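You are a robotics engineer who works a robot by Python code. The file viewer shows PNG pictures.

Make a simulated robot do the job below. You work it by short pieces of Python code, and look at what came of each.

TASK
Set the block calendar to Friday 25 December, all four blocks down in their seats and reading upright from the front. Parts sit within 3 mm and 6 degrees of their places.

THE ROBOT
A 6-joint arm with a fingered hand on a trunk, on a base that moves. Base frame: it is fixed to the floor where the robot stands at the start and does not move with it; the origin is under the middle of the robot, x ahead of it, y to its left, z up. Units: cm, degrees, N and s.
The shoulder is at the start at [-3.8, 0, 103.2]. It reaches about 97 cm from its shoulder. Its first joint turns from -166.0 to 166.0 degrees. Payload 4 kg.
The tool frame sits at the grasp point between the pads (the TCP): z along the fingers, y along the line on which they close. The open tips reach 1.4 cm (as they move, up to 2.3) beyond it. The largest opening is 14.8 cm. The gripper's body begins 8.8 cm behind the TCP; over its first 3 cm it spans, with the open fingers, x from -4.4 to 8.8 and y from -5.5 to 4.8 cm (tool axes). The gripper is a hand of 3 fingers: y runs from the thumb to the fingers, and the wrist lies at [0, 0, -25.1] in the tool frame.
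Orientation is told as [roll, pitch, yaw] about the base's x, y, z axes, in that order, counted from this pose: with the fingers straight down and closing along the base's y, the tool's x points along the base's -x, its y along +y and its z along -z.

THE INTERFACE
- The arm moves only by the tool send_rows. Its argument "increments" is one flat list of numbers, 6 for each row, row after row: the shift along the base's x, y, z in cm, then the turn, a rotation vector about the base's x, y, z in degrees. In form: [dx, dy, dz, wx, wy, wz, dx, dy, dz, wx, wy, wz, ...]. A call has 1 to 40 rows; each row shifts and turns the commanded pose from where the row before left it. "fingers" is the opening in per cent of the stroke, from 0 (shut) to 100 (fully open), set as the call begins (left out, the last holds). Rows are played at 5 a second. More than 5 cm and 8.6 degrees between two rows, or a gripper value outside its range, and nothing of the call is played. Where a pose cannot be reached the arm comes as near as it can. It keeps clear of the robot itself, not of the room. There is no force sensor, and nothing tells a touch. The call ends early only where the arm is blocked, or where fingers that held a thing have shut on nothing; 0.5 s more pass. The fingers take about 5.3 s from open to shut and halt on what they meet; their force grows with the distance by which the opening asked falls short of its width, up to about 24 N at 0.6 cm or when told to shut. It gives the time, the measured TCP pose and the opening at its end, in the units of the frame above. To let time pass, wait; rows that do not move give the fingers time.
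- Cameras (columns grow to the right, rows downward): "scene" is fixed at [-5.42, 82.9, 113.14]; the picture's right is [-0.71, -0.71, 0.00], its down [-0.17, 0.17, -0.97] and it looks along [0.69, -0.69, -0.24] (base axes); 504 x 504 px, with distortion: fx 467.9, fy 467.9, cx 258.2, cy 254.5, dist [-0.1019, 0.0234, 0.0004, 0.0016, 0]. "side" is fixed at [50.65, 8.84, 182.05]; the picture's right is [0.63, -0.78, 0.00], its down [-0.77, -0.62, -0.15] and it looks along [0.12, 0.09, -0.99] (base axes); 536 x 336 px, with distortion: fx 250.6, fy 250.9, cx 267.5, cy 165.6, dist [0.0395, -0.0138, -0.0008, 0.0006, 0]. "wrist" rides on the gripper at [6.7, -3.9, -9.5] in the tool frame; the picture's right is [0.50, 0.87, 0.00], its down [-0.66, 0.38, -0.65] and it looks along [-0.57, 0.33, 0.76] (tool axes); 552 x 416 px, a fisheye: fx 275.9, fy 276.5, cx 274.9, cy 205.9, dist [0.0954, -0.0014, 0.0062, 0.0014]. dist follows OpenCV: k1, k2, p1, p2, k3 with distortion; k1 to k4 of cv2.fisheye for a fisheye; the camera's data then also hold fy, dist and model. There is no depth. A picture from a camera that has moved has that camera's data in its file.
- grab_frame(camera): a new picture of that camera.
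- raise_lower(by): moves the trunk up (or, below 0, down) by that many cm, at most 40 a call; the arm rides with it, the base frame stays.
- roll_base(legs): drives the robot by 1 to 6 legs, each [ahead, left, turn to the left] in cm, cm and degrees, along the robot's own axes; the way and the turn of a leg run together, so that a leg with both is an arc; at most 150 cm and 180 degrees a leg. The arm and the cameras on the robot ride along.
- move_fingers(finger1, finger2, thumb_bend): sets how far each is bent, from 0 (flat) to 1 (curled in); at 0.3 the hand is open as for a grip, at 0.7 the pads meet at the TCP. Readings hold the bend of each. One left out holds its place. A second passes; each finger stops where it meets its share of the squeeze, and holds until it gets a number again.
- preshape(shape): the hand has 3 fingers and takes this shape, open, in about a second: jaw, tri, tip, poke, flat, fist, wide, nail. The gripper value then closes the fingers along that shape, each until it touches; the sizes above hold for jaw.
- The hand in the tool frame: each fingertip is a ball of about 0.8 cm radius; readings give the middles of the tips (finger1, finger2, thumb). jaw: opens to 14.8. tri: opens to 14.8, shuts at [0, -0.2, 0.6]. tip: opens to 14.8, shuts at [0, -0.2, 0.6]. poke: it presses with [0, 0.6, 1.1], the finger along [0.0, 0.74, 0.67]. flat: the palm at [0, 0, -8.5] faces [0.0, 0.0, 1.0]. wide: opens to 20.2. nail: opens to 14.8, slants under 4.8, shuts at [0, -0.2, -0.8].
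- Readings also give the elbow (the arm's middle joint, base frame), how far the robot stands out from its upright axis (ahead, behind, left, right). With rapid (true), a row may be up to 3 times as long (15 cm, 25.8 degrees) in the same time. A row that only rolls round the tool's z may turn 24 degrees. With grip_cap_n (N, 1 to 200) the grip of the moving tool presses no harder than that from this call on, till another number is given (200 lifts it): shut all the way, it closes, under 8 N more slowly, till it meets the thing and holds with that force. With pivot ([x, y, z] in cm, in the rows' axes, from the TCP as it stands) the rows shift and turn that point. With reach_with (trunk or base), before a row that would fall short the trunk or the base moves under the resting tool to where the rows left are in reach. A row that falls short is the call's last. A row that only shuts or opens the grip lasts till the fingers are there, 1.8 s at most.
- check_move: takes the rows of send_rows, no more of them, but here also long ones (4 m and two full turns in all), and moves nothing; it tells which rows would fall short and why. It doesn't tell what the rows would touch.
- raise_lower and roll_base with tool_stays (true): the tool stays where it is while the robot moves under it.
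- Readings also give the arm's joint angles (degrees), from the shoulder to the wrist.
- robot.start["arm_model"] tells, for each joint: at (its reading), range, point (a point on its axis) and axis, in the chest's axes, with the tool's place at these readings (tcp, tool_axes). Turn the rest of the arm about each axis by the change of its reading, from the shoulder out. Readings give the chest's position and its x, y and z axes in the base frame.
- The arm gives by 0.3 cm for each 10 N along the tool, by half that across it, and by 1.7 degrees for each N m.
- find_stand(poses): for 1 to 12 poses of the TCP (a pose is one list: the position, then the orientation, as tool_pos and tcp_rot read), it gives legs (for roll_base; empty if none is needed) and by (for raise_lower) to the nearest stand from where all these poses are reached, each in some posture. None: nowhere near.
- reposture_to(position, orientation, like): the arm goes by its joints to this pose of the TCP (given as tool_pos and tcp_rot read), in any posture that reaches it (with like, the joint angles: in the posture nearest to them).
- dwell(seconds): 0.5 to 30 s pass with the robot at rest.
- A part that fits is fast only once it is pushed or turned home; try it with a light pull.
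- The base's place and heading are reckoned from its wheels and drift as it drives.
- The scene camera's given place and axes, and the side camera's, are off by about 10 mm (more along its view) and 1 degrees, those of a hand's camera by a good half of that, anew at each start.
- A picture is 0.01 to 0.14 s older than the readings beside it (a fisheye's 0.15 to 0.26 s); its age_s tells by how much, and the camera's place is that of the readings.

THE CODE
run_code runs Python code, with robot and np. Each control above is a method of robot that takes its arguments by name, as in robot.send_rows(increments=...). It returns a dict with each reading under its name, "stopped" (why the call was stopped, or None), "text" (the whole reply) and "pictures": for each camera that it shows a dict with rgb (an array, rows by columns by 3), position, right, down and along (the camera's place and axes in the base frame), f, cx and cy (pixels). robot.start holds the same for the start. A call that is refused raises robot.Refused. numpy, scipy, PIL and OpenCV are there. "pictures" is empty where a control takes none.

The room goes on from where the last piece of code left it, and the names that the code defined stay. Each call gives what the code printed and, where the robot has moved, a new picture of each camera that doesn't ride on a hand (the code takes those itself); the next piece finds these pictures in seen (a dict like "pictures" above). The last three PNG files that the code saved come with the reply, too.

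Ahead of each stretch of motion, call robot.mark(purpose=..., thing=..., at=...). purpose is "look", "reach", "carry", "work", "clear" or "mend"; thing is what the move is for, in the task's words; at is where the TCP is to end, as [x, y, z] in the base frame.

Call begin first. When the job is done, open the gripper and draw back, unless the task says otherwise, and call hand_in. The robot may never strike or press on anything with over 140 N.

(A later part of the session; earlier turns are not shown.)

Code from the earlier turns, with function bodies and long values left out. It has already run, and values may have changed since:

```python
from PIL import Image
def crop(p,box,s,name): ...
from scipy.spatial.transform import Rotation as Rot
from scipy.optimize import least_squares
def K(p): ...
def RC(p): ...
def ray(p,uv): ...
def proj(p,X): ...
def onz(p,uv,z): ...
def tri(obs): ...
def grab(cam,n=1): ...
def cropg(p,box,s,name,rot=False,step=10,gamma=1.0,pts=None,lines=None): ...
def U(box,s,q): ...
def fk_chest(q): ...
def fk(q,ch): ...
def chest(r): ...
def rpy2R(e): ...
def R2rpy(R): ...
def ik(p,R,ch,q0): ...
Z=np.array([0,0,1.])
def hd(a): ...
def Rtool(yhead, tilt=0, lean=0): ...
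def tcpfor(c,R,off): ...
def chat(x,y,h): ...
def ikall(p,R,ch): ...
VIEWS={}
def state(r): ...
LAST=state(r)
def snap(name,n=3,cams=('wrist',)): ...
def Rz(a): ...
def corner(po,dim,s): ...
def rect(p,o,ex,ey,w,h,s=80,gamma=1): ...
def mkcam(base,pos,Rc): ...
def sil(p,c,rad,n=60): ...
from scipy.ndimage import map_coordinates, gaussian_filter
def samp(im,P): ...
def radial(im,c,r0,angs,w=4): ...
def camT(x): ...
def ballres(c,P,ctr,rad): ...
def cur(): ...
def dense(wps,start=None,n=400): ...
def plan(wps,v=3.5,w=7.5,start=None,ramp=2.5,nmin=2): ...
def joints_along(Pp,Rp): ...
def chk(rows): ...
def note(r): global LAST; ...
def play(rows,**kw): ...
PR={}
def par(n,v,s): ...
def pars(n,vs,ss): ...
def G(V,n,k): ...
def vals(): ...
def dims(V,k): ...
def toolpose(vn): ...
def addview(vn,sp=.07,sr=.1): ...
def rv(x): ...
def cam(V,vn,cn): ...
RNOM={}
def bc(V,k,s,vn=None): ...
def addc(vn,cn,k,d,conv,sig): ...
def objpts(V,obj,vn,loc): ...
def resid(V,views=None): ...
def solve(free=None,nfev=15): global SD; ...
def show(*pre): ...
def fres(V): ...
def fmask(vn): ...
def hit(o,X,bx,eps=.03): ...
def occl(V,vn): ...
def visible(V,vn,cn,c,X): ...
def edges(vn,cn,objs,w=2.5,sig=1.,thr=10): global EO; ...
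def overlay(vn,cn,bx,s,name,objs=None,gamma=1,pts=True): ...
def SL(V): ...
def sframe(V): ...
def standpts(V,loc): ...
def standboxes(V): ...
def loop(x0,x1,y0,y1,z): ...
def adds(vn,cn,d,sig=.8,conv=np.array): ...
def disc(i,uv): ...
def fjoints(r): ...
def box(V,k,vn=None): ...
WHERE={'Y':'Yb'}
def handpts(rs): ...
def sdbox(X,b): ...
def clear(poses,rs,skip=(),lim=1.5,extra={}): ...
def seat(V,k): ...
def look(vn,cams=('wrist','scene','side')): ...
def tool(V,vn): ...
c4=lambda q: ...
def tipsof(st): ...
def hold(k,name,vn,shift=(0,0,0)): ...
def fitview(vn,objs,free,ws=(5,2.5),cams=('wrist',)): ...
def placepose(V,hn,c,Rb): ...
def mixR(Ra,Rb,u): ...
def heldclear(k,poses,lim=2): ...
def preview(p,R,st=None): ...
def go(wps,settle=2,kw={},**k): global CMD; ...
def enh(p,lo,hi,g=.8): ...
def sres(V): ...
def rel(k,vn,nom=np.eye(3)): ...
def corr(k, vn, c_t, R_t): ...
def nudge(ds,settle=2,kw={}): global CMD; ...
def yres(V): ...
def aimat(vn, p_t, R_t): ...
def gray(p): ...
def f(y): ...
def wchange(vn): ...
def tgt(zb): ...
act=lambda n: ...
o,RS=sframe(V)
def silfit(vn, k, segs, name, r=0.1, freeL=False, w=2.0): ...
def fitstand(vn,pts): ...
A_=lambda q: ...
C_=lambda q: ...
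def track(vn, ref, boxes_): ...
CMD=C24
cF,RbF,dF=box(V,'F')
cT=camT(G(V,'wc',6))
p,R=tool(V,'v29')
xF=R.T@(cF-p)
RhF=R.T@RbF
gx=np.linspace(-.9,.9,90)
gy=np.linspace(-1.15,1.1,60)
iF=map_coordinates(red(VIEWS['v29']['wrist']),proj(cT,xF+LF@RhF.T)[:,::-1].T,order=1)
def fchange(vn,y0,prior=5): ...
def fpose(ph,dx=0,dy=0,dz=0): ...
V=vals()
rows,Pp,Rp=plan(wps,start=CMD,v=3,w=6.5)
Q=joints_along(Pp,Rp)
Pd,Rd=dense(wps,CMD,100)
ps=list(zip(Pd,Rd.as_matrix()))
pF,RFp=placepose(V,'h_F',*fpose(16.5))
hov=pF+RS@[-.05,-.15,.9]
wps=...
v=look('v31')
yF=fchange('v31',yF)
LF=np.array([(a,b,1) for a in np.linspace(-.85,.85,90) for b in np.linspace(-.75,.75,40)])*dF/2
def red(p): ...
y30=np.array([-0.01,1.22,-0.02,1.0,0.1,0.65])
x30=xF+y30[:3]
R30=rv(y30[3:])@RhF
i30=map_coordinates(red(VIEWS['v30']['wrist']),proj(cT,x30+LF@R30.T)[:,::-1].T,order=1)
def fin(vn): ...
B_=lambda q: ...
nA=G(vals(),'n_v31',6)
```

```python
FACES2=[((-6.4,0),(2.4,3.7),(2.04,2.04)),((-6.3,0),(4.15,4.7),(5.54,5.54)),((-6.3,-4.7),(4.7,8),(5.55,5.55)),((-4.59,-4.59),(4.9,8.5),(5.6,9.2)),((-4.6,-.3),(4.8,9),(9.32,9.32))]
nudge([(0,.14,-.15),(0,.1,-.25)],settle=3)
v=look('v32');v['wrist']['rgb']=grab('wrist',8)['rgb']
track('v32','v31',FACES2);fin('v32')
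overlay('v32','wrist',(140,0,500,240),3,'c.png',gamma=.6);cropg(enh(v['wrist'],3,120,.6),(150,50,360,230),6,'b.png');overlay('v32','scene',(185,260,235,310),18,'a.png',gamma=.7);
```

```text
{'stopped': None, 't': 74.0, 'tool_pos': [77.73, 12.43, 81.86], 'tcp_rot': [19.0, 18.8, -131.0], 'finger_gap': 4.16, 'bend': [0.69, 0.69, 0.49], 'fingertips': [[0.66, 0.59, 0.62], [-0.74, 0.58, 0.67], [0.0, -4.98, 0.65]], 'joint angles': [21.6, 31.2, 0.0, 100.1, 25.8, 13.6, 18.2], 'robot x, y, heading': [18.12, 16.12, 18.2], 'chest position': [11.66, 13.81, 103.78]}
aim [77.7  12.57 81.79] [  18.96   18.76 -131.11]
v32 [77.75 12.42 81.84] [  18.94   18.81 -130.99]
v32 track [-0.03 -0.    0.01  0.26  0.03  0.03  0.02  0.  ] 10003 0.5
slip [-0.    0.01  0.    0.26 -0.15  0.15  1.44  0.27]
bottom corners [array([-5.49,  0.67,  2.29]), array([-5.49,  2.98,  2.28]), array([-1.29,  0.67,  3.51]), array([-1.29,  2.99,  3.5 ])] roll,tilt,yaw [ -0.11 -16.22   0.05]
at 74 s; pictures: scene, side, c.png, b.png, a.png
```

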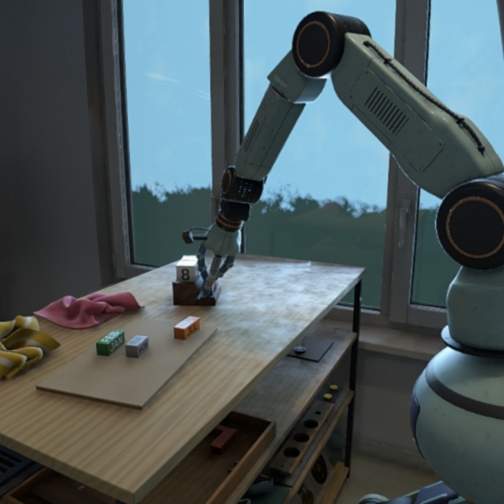

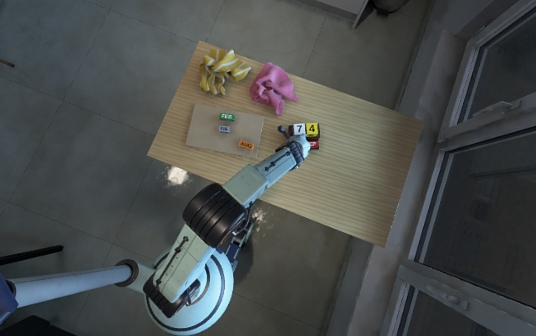

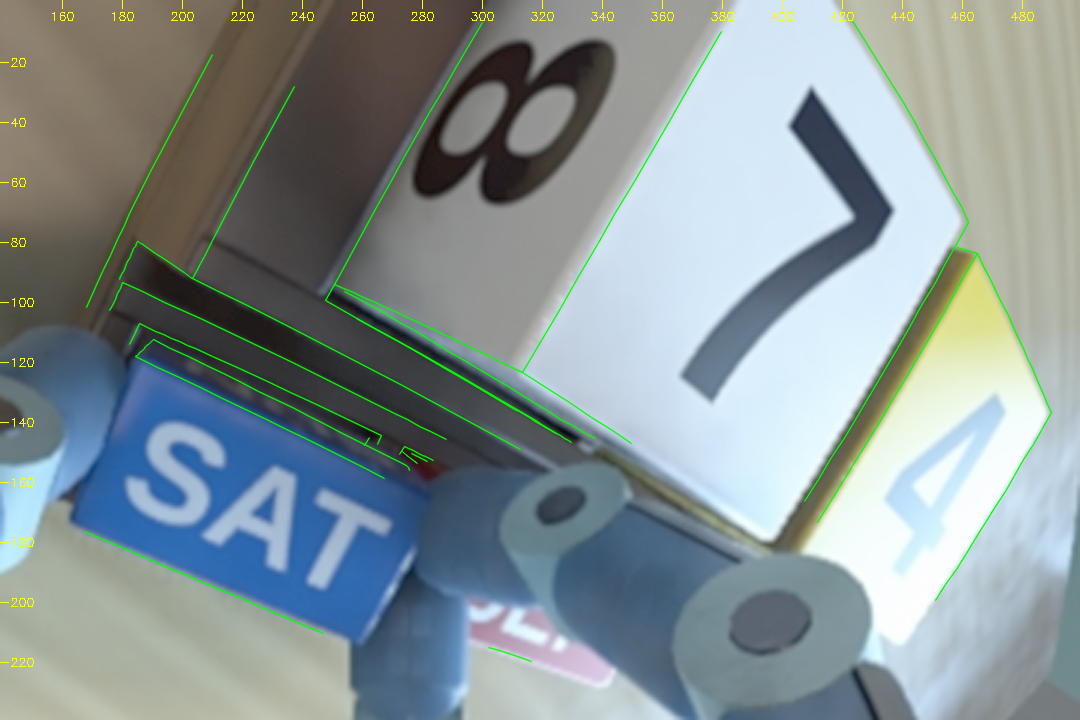

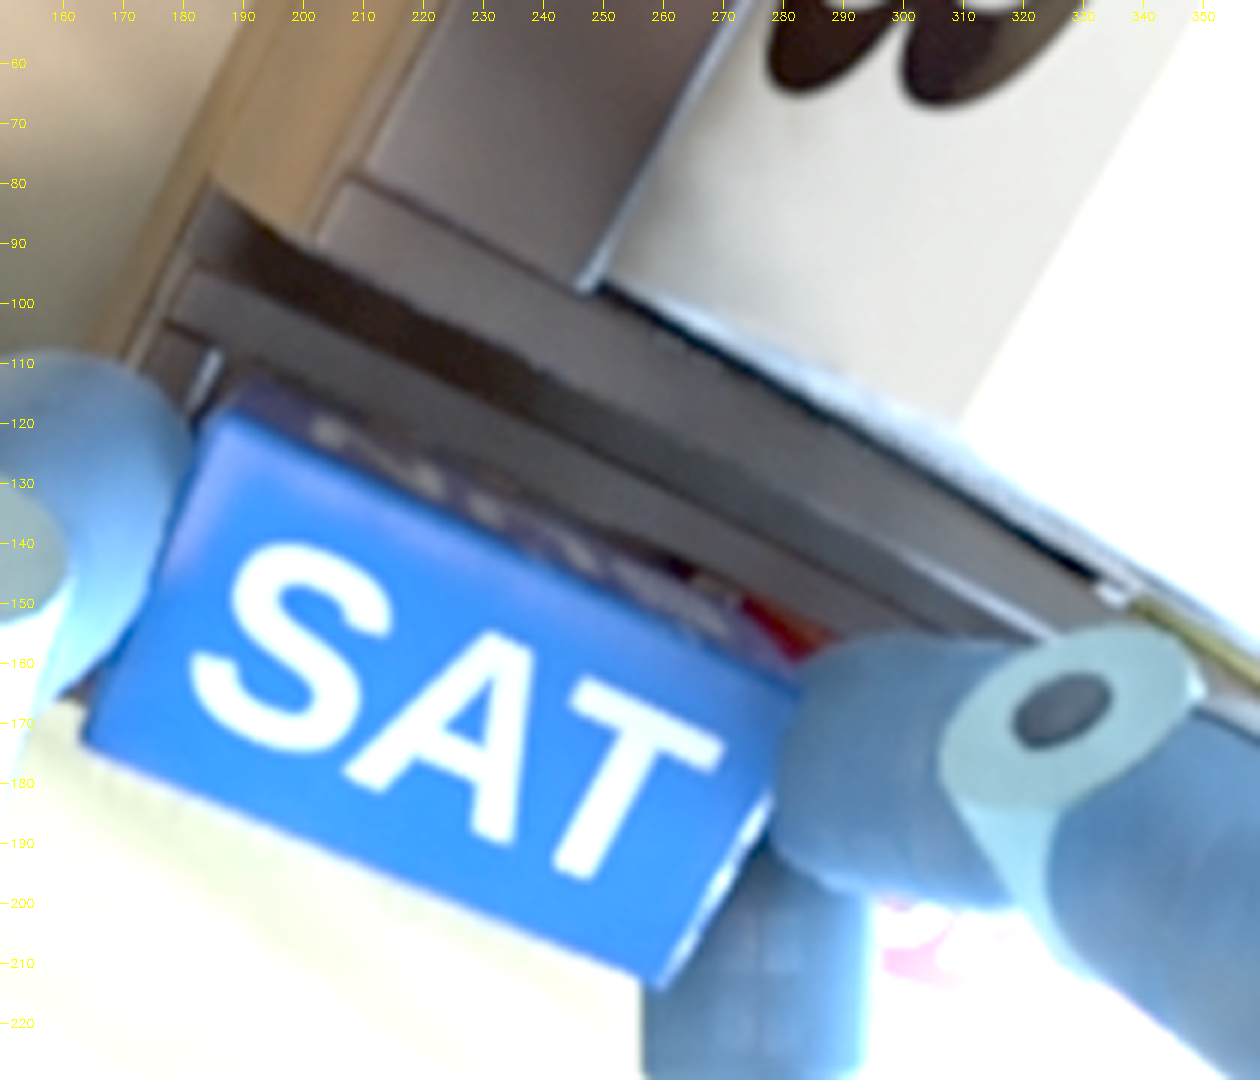

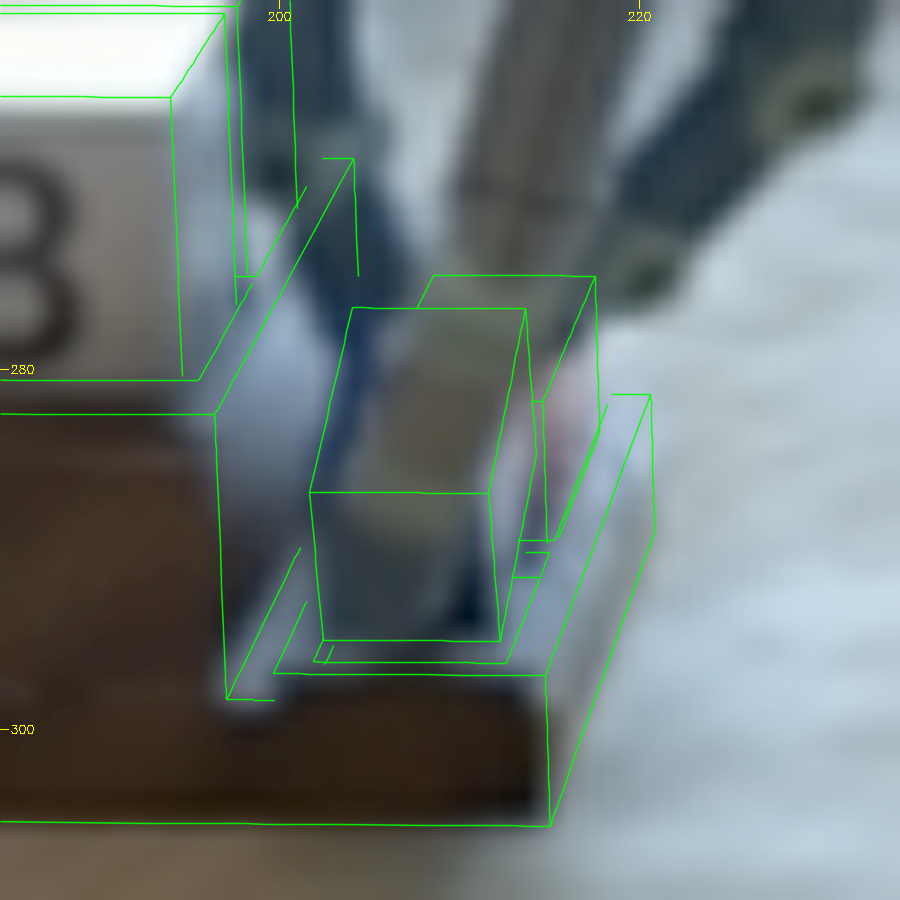

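```python
nudge([(-.03,0,-.2),(-.03,0,-.22),(-.03,0,-.15)],settle=3)
v=look('v33');v['wrist']['rgb']=grab('wrist',8)['rgb']
track('v33','v31',FACES2);fin('v33')
V=vals();p,R=tool(V,'v33');tp=p+np.array(LAST['fingertips'])@R.T;print((tp-o)@RS,sdbox(tp,box(V,'D')))
overlay('v33','wrist',(140,0,500,240),3,'c.png',gamma=.6);cropg(enh(v['wrist'],3,120,.6),(150,50,360,230),6,'b.png');overlay('v33','scene',(185,260,235,310),18,'a.png',gamma=.7);
```

```text
{'stopped': None, 't': 75.3, 'tool_pos': [77.57, 12.51, 81.39], 'tcp_rot': [19.0, 18.8, -131.0], 'finger_gap': 4.16, 'bend': [0.69, 0.69, 0.49], 'fingertips': [[0.66, 0.59, 0.62], [-0.74, 0.58, 0.67], [0.0, -4.98, 0.65]], 'joint angles': [21.5, 31.6, 0.0, 100.4, 26.9, 12.8, 17.1], 'robot x, y, heading': [18.12, 16.11, 18.2], 'chest position': [11.65, 13.8, 103.78]}
aim [77.64 12.64 81.22] [  18.96   18.76 -131.11]
v33 [77.66 12.48 81.45] [  19.02   18.79 -130.92]
v33 track [-0.08 -0.01 -0.1   0.29 -0.07  0.01  0.05  0.  ] 9885 0.65
slip [-0.    0.04 -0.01  0.2  -0.02  0.09  1.42  0.32]
bottom corners [array([-5.58,  0.61,  1.79]), array([-5.58,  2.93,  1.79]), array([-1.38,  0.62,  3.02]), array([-1.39,  2.94,  3.02])] roll,tilt,yaw [  0.1  -16.42   0.08]
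[[-1.44  2.55  5.19]
 [-1.28  1.26  4.68]
 [-6.66  1.89  3.24]] [1.48 1.   6.13]
at 75 s; pictures: scene, side, c.png, b.png, a.png
```

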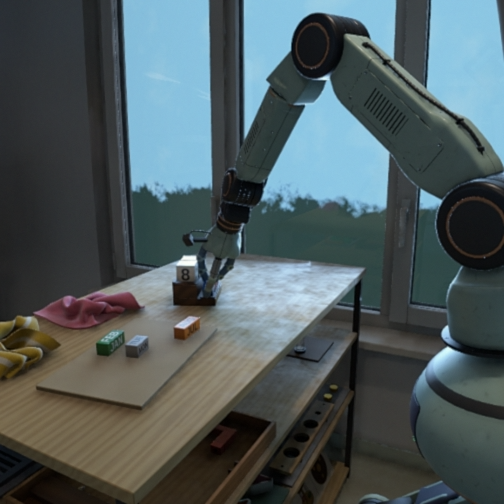

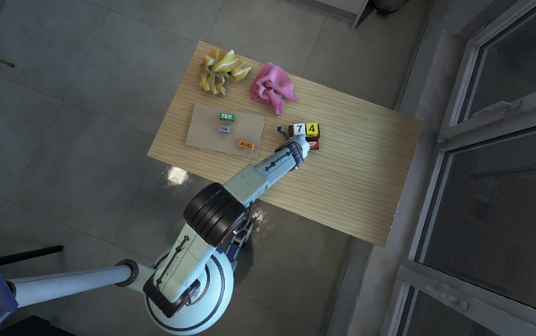

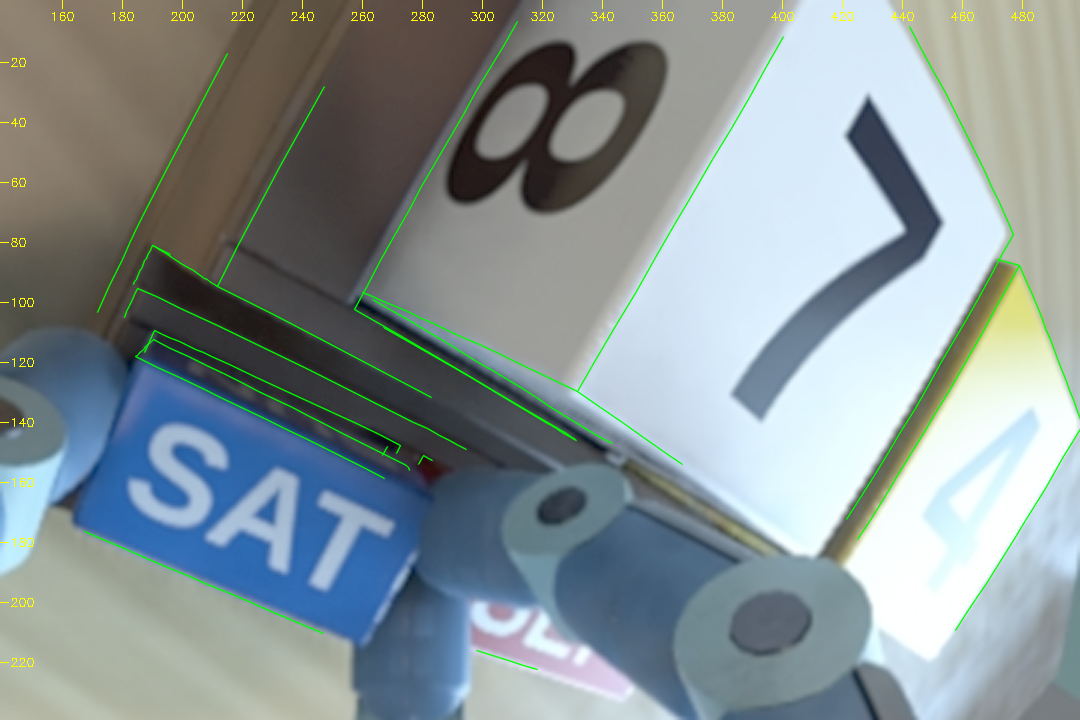

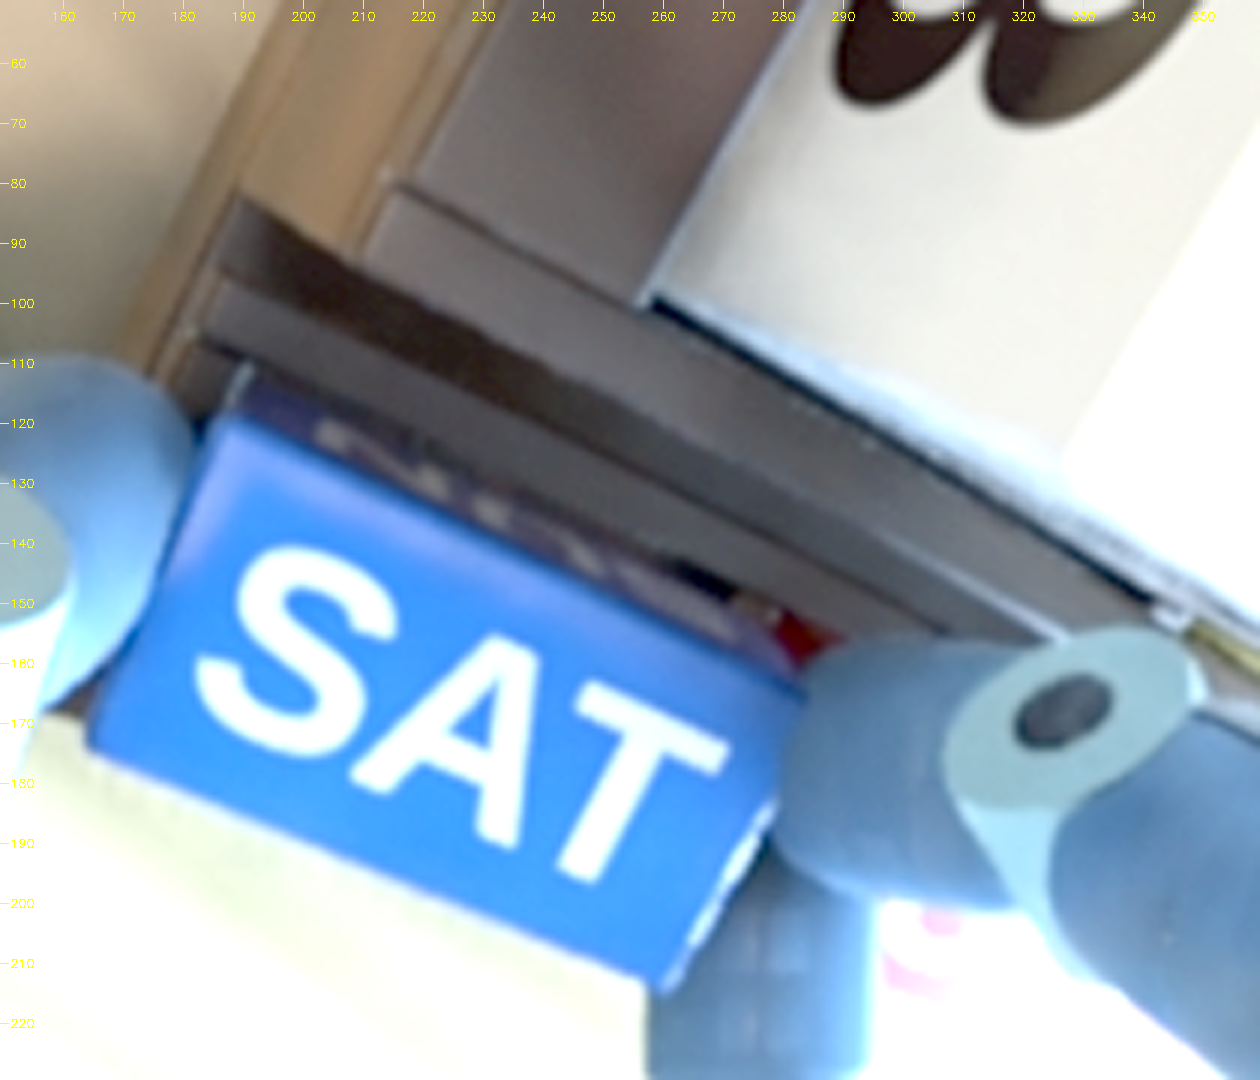

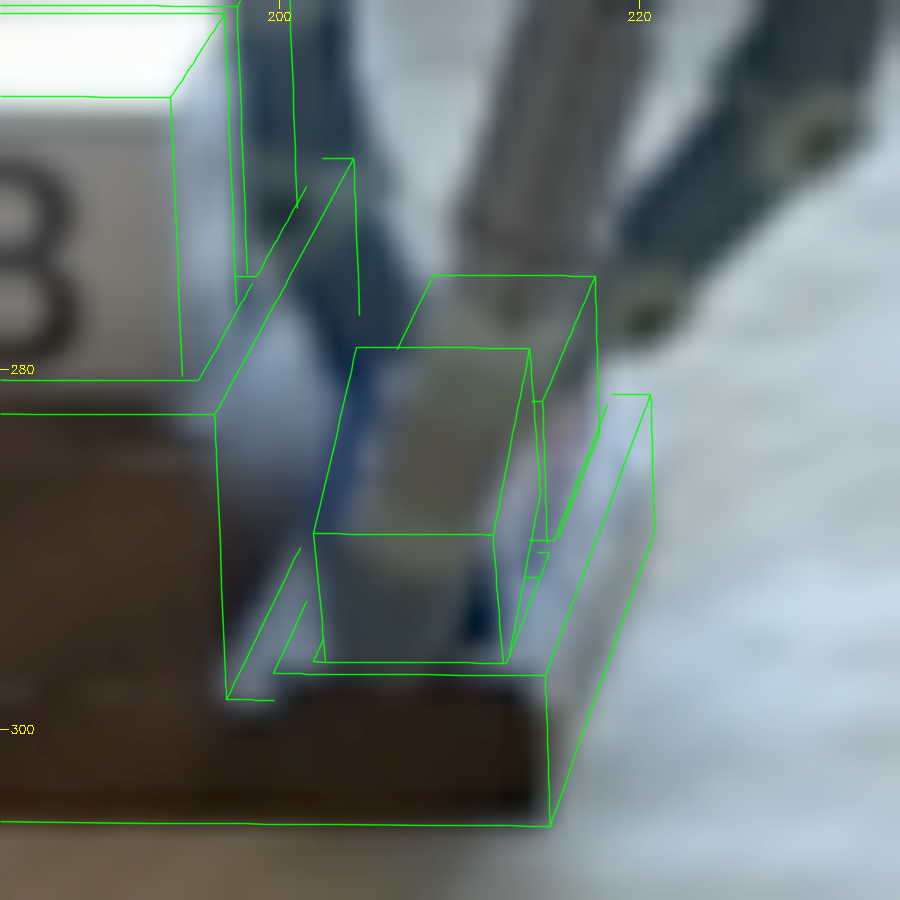

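```python
piv=o+RS@[-5.58,1.8,1.75];dR=RS@rv([0,1.6,0])@RS.T
t_=(CMD[0]+(piv+dR@(p-piv)-p)+RS@[.03,.03,.03],dR@CMD[1])
go([t_],v=.2,settle=0)
RNOM['p_F']=RS.copy();pars('p_F',np.r_[seat(V,'F'),0,0,0],[.2,.2,.2,3,3,2]);WHERE['F']='p_F'
robot.mark(purpose='clear',thing='weekday bar with FRI',at=list(CMD[0]+RS@[.6,0,.4]))
note(robot.move_fingers(finger1=.687,finger2=.687,thumb_bend=.34))
v=look('v34');track('v34','v31',FACES2)
V=vals();p,R=tool(V,'v34');tp=p+np.array(LAST['fingertips'])@R.T;print((tp-o)@RS,sdbox(tp,box(V,'D')))
overlay('v34','wrist',(100,0,500,260),3,'c.png',gamma=.6);cropg(enh(v['wrist'],3,120,.6),(130,50,340,230),6,'b.png');overlay('v34','scene',(185,260,235,310),18,'a.png',gamma=.7);
```

```text
{'stopped': None, 't': 76.2, 'tool_pos': [77.71, 12.45, 81.33], 'tcp_rot': [17.2, 19.0, -131.6], 'finger_gap': 4.16, 'bend': [0.69, 0.69, 0.49], 'fingertips': [[0.69, 0.65, 0.71], [-0.74, 0.58, 0.67], [0.0, -4.98, 0.65]], 'joint angles': [22.0, 32.2, 0.0, 99.1, 27.9, 15.2, 16.5], 'robot x, y, heading': [18.12, 16.12, 18.2], 'chest position': [11.63, 13.8, 103.78]}
aim [77.75 12.56 81.15] [  17.28   18.94 -131.65]
{'stopped': None, 't': 77.5, 'tool_pos': [77.73, 12.47, 81.3], 'tcp_rot': [17.2, 19.0, -131.6], 'finger_gap': 5.7, 'bend': [0.67, 0.69, 0.42], 'fingertips': [[1.09, 0.59, 0.59], [-0.78, 0.66, 0.46], [-0.01, -6.46, 0.61]], 'joint angles': [22.0, 32.2, 0.0, 99.1, 28.2, 15.1, 16.2], 'robot x, y, heading': [18.12, 16.12, 18.2], 'chest position': [11.64, 13.8, 103.78]}
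v34 [77.77 12.43 81.31] [  17.23   19.01 -131.59]
v34 track [-0.13  0.07 -0.31  1.31 -1.38 -0.37 -0.01  0.01] 10026 1.37
[[-1.47  3.01  5.02]
 [-1.25  1.22  4.49]
 [-8.13  2.04  2.64]] [1.38 0.87 7.6 ]
at 78 s; pictures: scene, side, c.png, b.png, a.png
```

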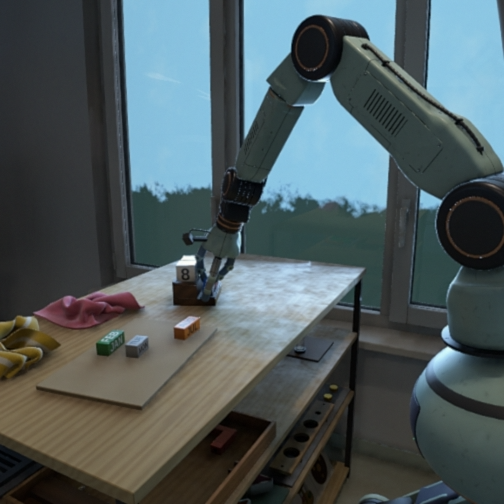

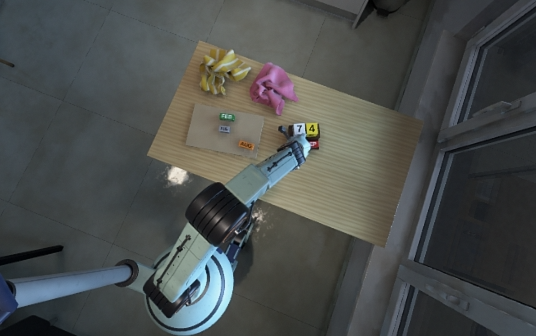

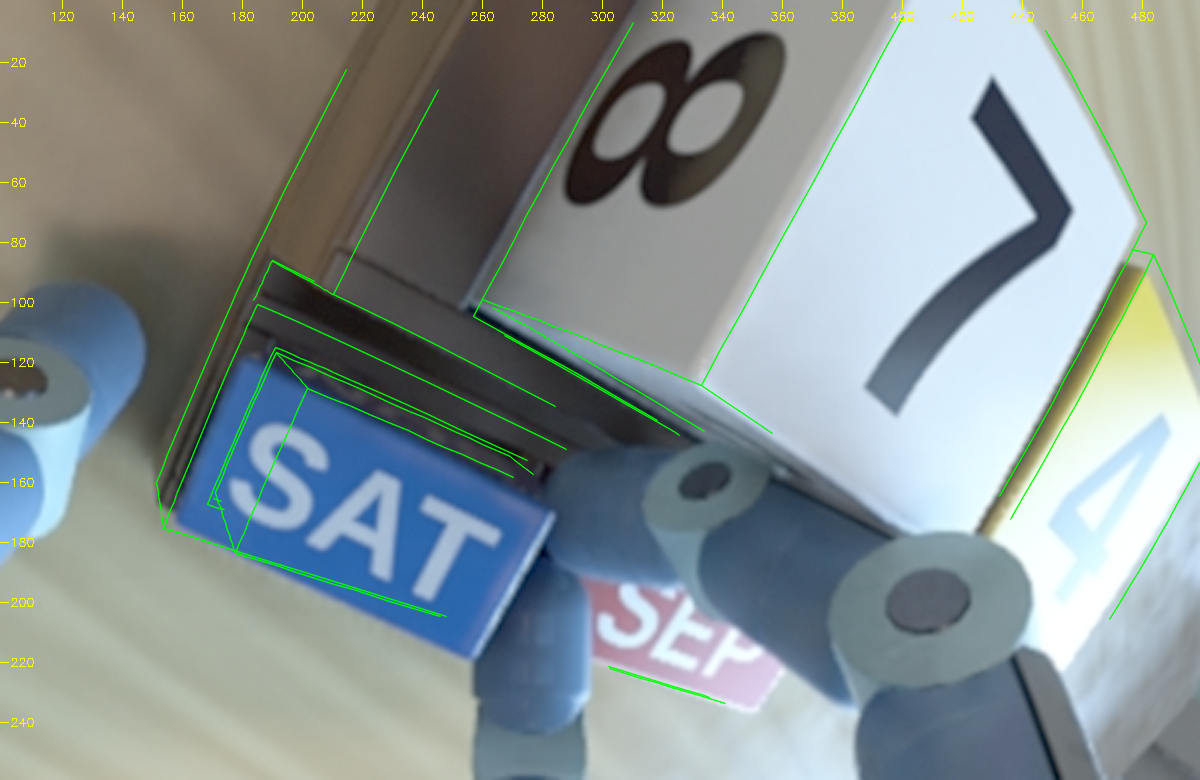

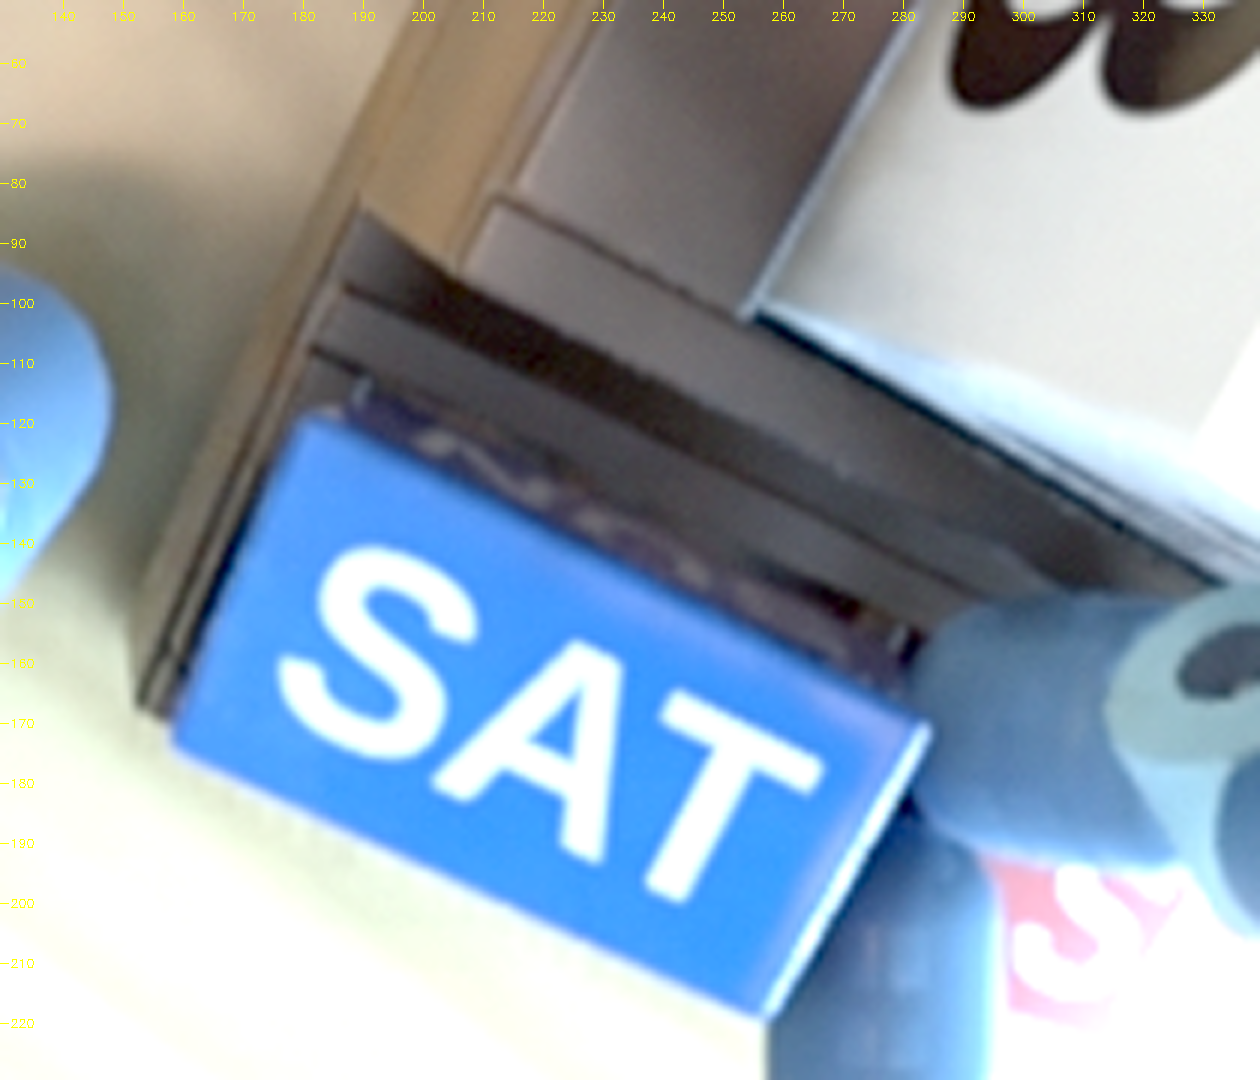

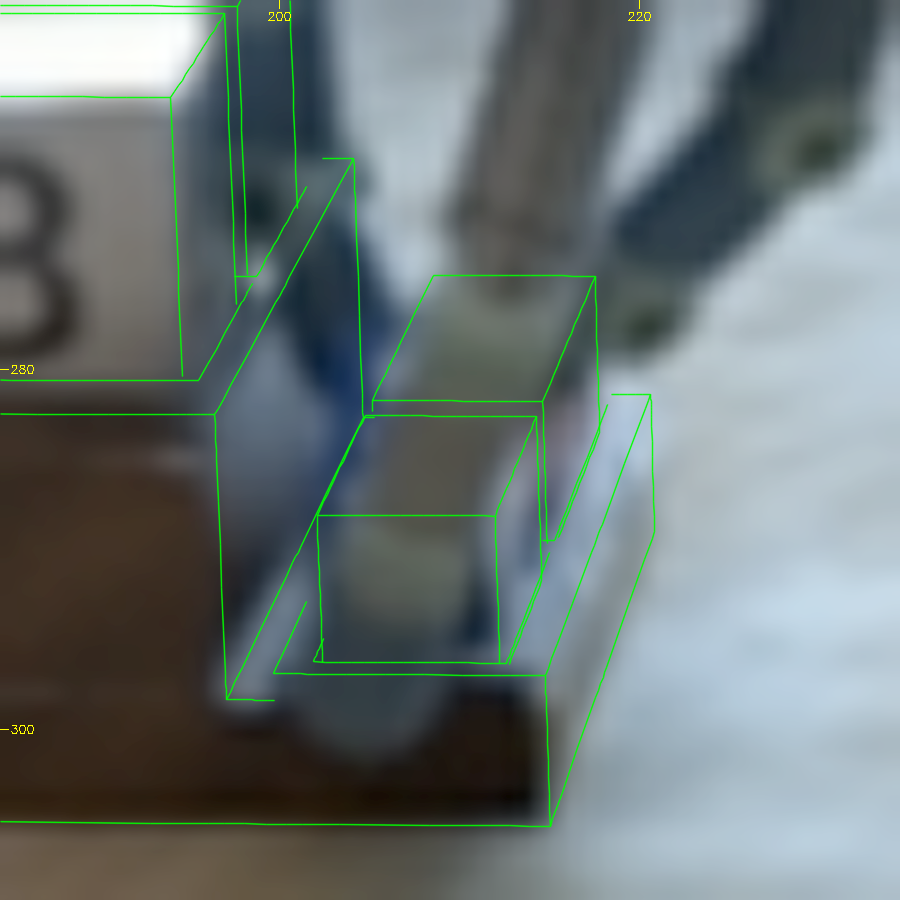

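```python
track('v34','v33',FACES2[:3]+[((-6.4,-5.9),(3,9),(1.7,1.7))]);nB=G(vals(),'n_v34',6)
def ffit(vn,y0):
    out=None
    for sg in(3,1.6,.9):
        def rd(p): g=gaussian_filter(p['rgb'][...,0].astype(float),sg);return g-gaussian_filter(g,2.5*sg)
        i30=map_coordinates(rd(VIEWS['v30']['wrist']),proj(cT,x30+LF@R30.T)[:,::-1].T,order=1);g1=rd(VIEWS[vn]['wrist']);top=x30+R30@[0,0,1.16]
        def f(y):
            u=proj(cT,top+R30@y[:3]+(LF-[0,0,1.16])@(R30@rv(y[3:6])).T);return np.r_[(map_coordinates(g1,u[:,::-1].T,order=1)*y[6]+y[7]-i30)/5,y[3]/.3]
        s=least_squares(f,y0,loss='soft_l1',x_scale=[.05]*3+[1]*3+[.1,5]);y0=y=s.x
    print('moved',y,np.std(s.fun))
    V=vals();p,R=tool(V,vn);Rb=R@R30@rv(y[3:6]);c=p+R@(top+R30@y[:3])-Rb@[0,0,1.16]
    print('bottom corners',[(c+Rb@(np.array([a,b,-1])*dF/2)-o)@RS for a in(-1,1) for b in(-1,1)],'roll,tilt,yaw',Rot.from_matrix(RS.T@Rb).as_euler('xyz',degrees=True))
    print('top corners',[(c+Rb@(np.array([a,b,1])*dF/2)-o)@RS for a in(-1,1) for b in(-1,1)]);return c,Rb
for i in range(6): PR[f'n_v34{i}'][0]=PR[f'n_v33{i}'][0]
c_,Rb_=ffit('v34',[-.2,-.1,.2,.01,-6,-1,1.4,.01])
V=vals();p,R=tool(V,'v34');tp=p+np.array(LAST['fingertips'])@R.T;print((tp-o)@RS,(tp-c_)@Rb_,sdbox(tp,box(V,'D')))
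for i,x_ in enumerate(np.r_[c_,np.degrees(Rot.from_matrix(Rb_@RS.T).as_rotvec())]): PR[f'p_F{i}'][0]=x_
overlay('v34','wrist',(130,40,460,260),4,'c.png',gamma=.5);overlay('v34','scene',(165,245,235,310),14,'a.png',gamma=.7);
```

```text
v34 track [-0.09  0.09 -0.    0.01 -0.24  0.17 -0.12  0.  ] 3438 0.77
moved [-0.18 -0.09  0.25  0.7  -7.36  0.25  1.47  0.24] 0.29833709446767276
bottom corners [array([-5.46,  0.6 ,  1.74]), array([-5.48,  2.92,  1.77]), array([-1.42,  0.61,  3.4 ]), array([-1.44,  2.93,  3.42])] roll,tilt,yaw [  0.78 -22.3    0.21]
top corners [array([-6.34,  0.56,  3.88]), array([-6.36,  2.88,  3.91]), array([-2.3 ,  0.58,  5.54]), array([-2.32,  2.9 ,  5.57])]
[[-1.39  2.99  5.2 ]
 [-1.16  1.19  4.72]
 [-8.04  1.91  2.86]] [[ 2.91  1.24  0.46]
 [ 2.93 -0.57 -0.04]
 [-4.14  0.19  0.84]] [1.46 0.94 7.51]
at 78 s; pictures: c.png, a.png
```

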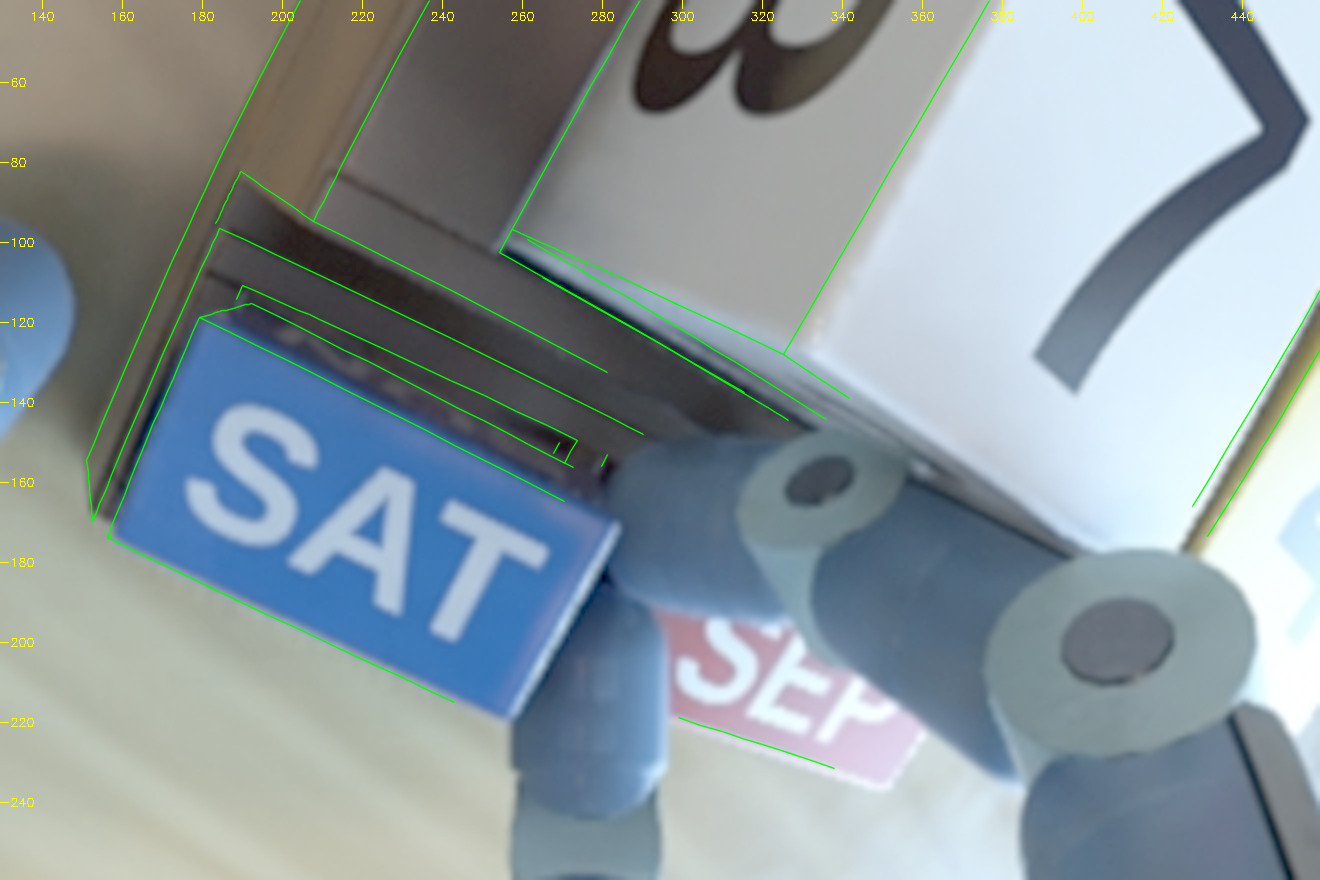

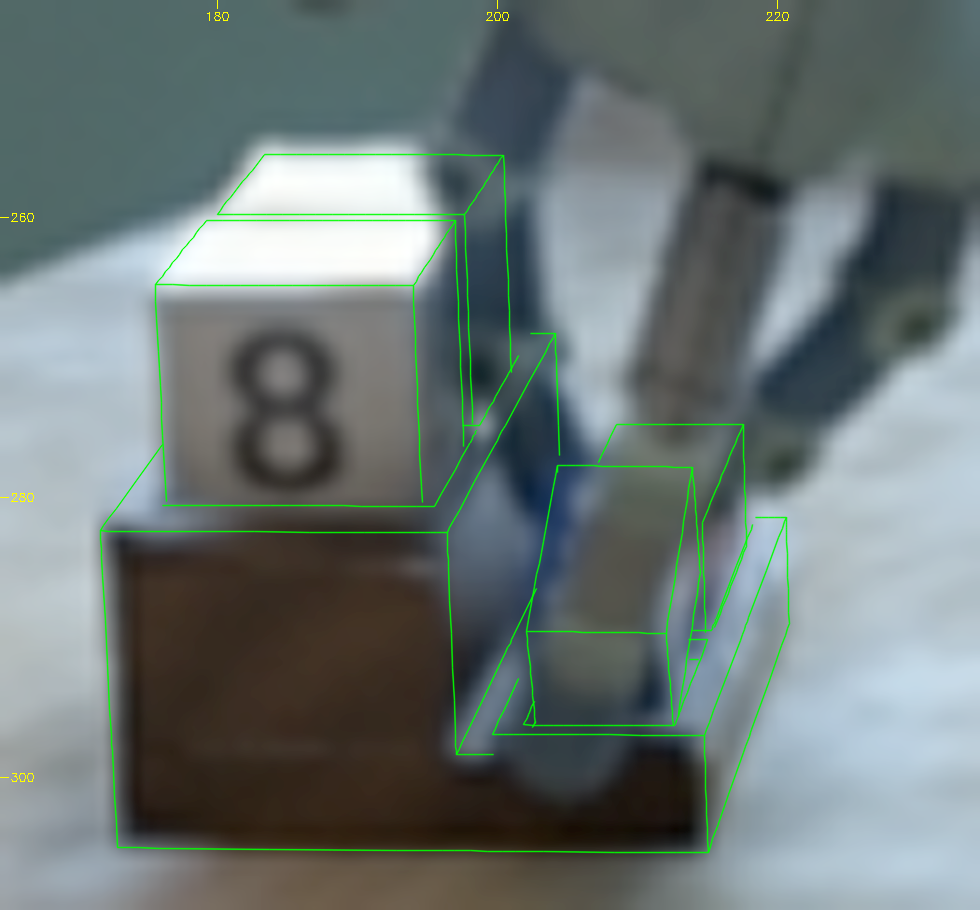

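```python
V=vals();p,R=tool(V,'v34');pv=o+RS@[-1.2,1.4,4.75]
rows=[];pc=p.copy();Rc_=CMD[1].copy();pp=pv.copy()
for d,a in[((.1,0,.05),1.0),((.12,0,.05),1.0),((.12,0,.04),.7),((.12,0,.03),.3),((.12,0,.03),0),((.12,0,.03),0),((.08,-.03,.1),0)]:
    dR=RS@rv([a,0,0])@RS.T;d=RS@np.array(d);pn=pp+d+dR@(pc-pp);rows.append(np.r_[pn-pc,RS@[a,0,0]]);pc=pn;pp=pp+d;Rc_=dR@Rc_
robot.mark(purpose='clear',thing='weekday bar with FRI',at=list(CMD[0]+pc-p))
play(rows+[np.zeros(6)]*3);CMD=(CMD[0]+pc-p,Rc_)
for i,x_ in enumerate(np.r_[seat(V,'F'),0,0,0]): PR[f'p_F{i}'][0]=x_
v=look('v35');track('v35','v33',FACES2[:3]+[((-6.4,-5.9),(3,9),(1.7,1.7))])
overlay('v35','wrist',(100,0,500,260),3,'c.png',gamma=.6);cropg(enh(v['wrist'],3,120,.6),(120,50,330,230),6,'b.png');overlay('v35','scene',(165,245,235,310),14,'a.png',gamma=.7);
```

```text
{'stopped': None, 't': 80.3, 'tool_pos': [78.09, 11.86, 81.56], 'tcp_rot': [17.4, 21.9, -131.5], 'finger_gap': 7.21, 'bend': [0.68, 0.69, 0.34], 'fingertips': [[0.97, 0.58, 0.59], [-0.68, 0.69, 0.47], [-0.02, -8.09, 0.51]], 'joint angles': [23.6, 32.1, 0.0, 99.7, 42.8, 14.9, 1.4], 'robot x, y, heading': [18.12, 16.12, 18.2], 'chest position': [11.63, 13.82, 103.78]}
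v35 [78.09 11.87 81.63] [  17.41   21.9  -131.45]
v35 track [-0.02  0.09 -0.04 -0.19  0.11 -0.29 -0.13  0.01] 3408 0.96
at 80 s; pictures: scene, side, c.png, b.png, a.png
```

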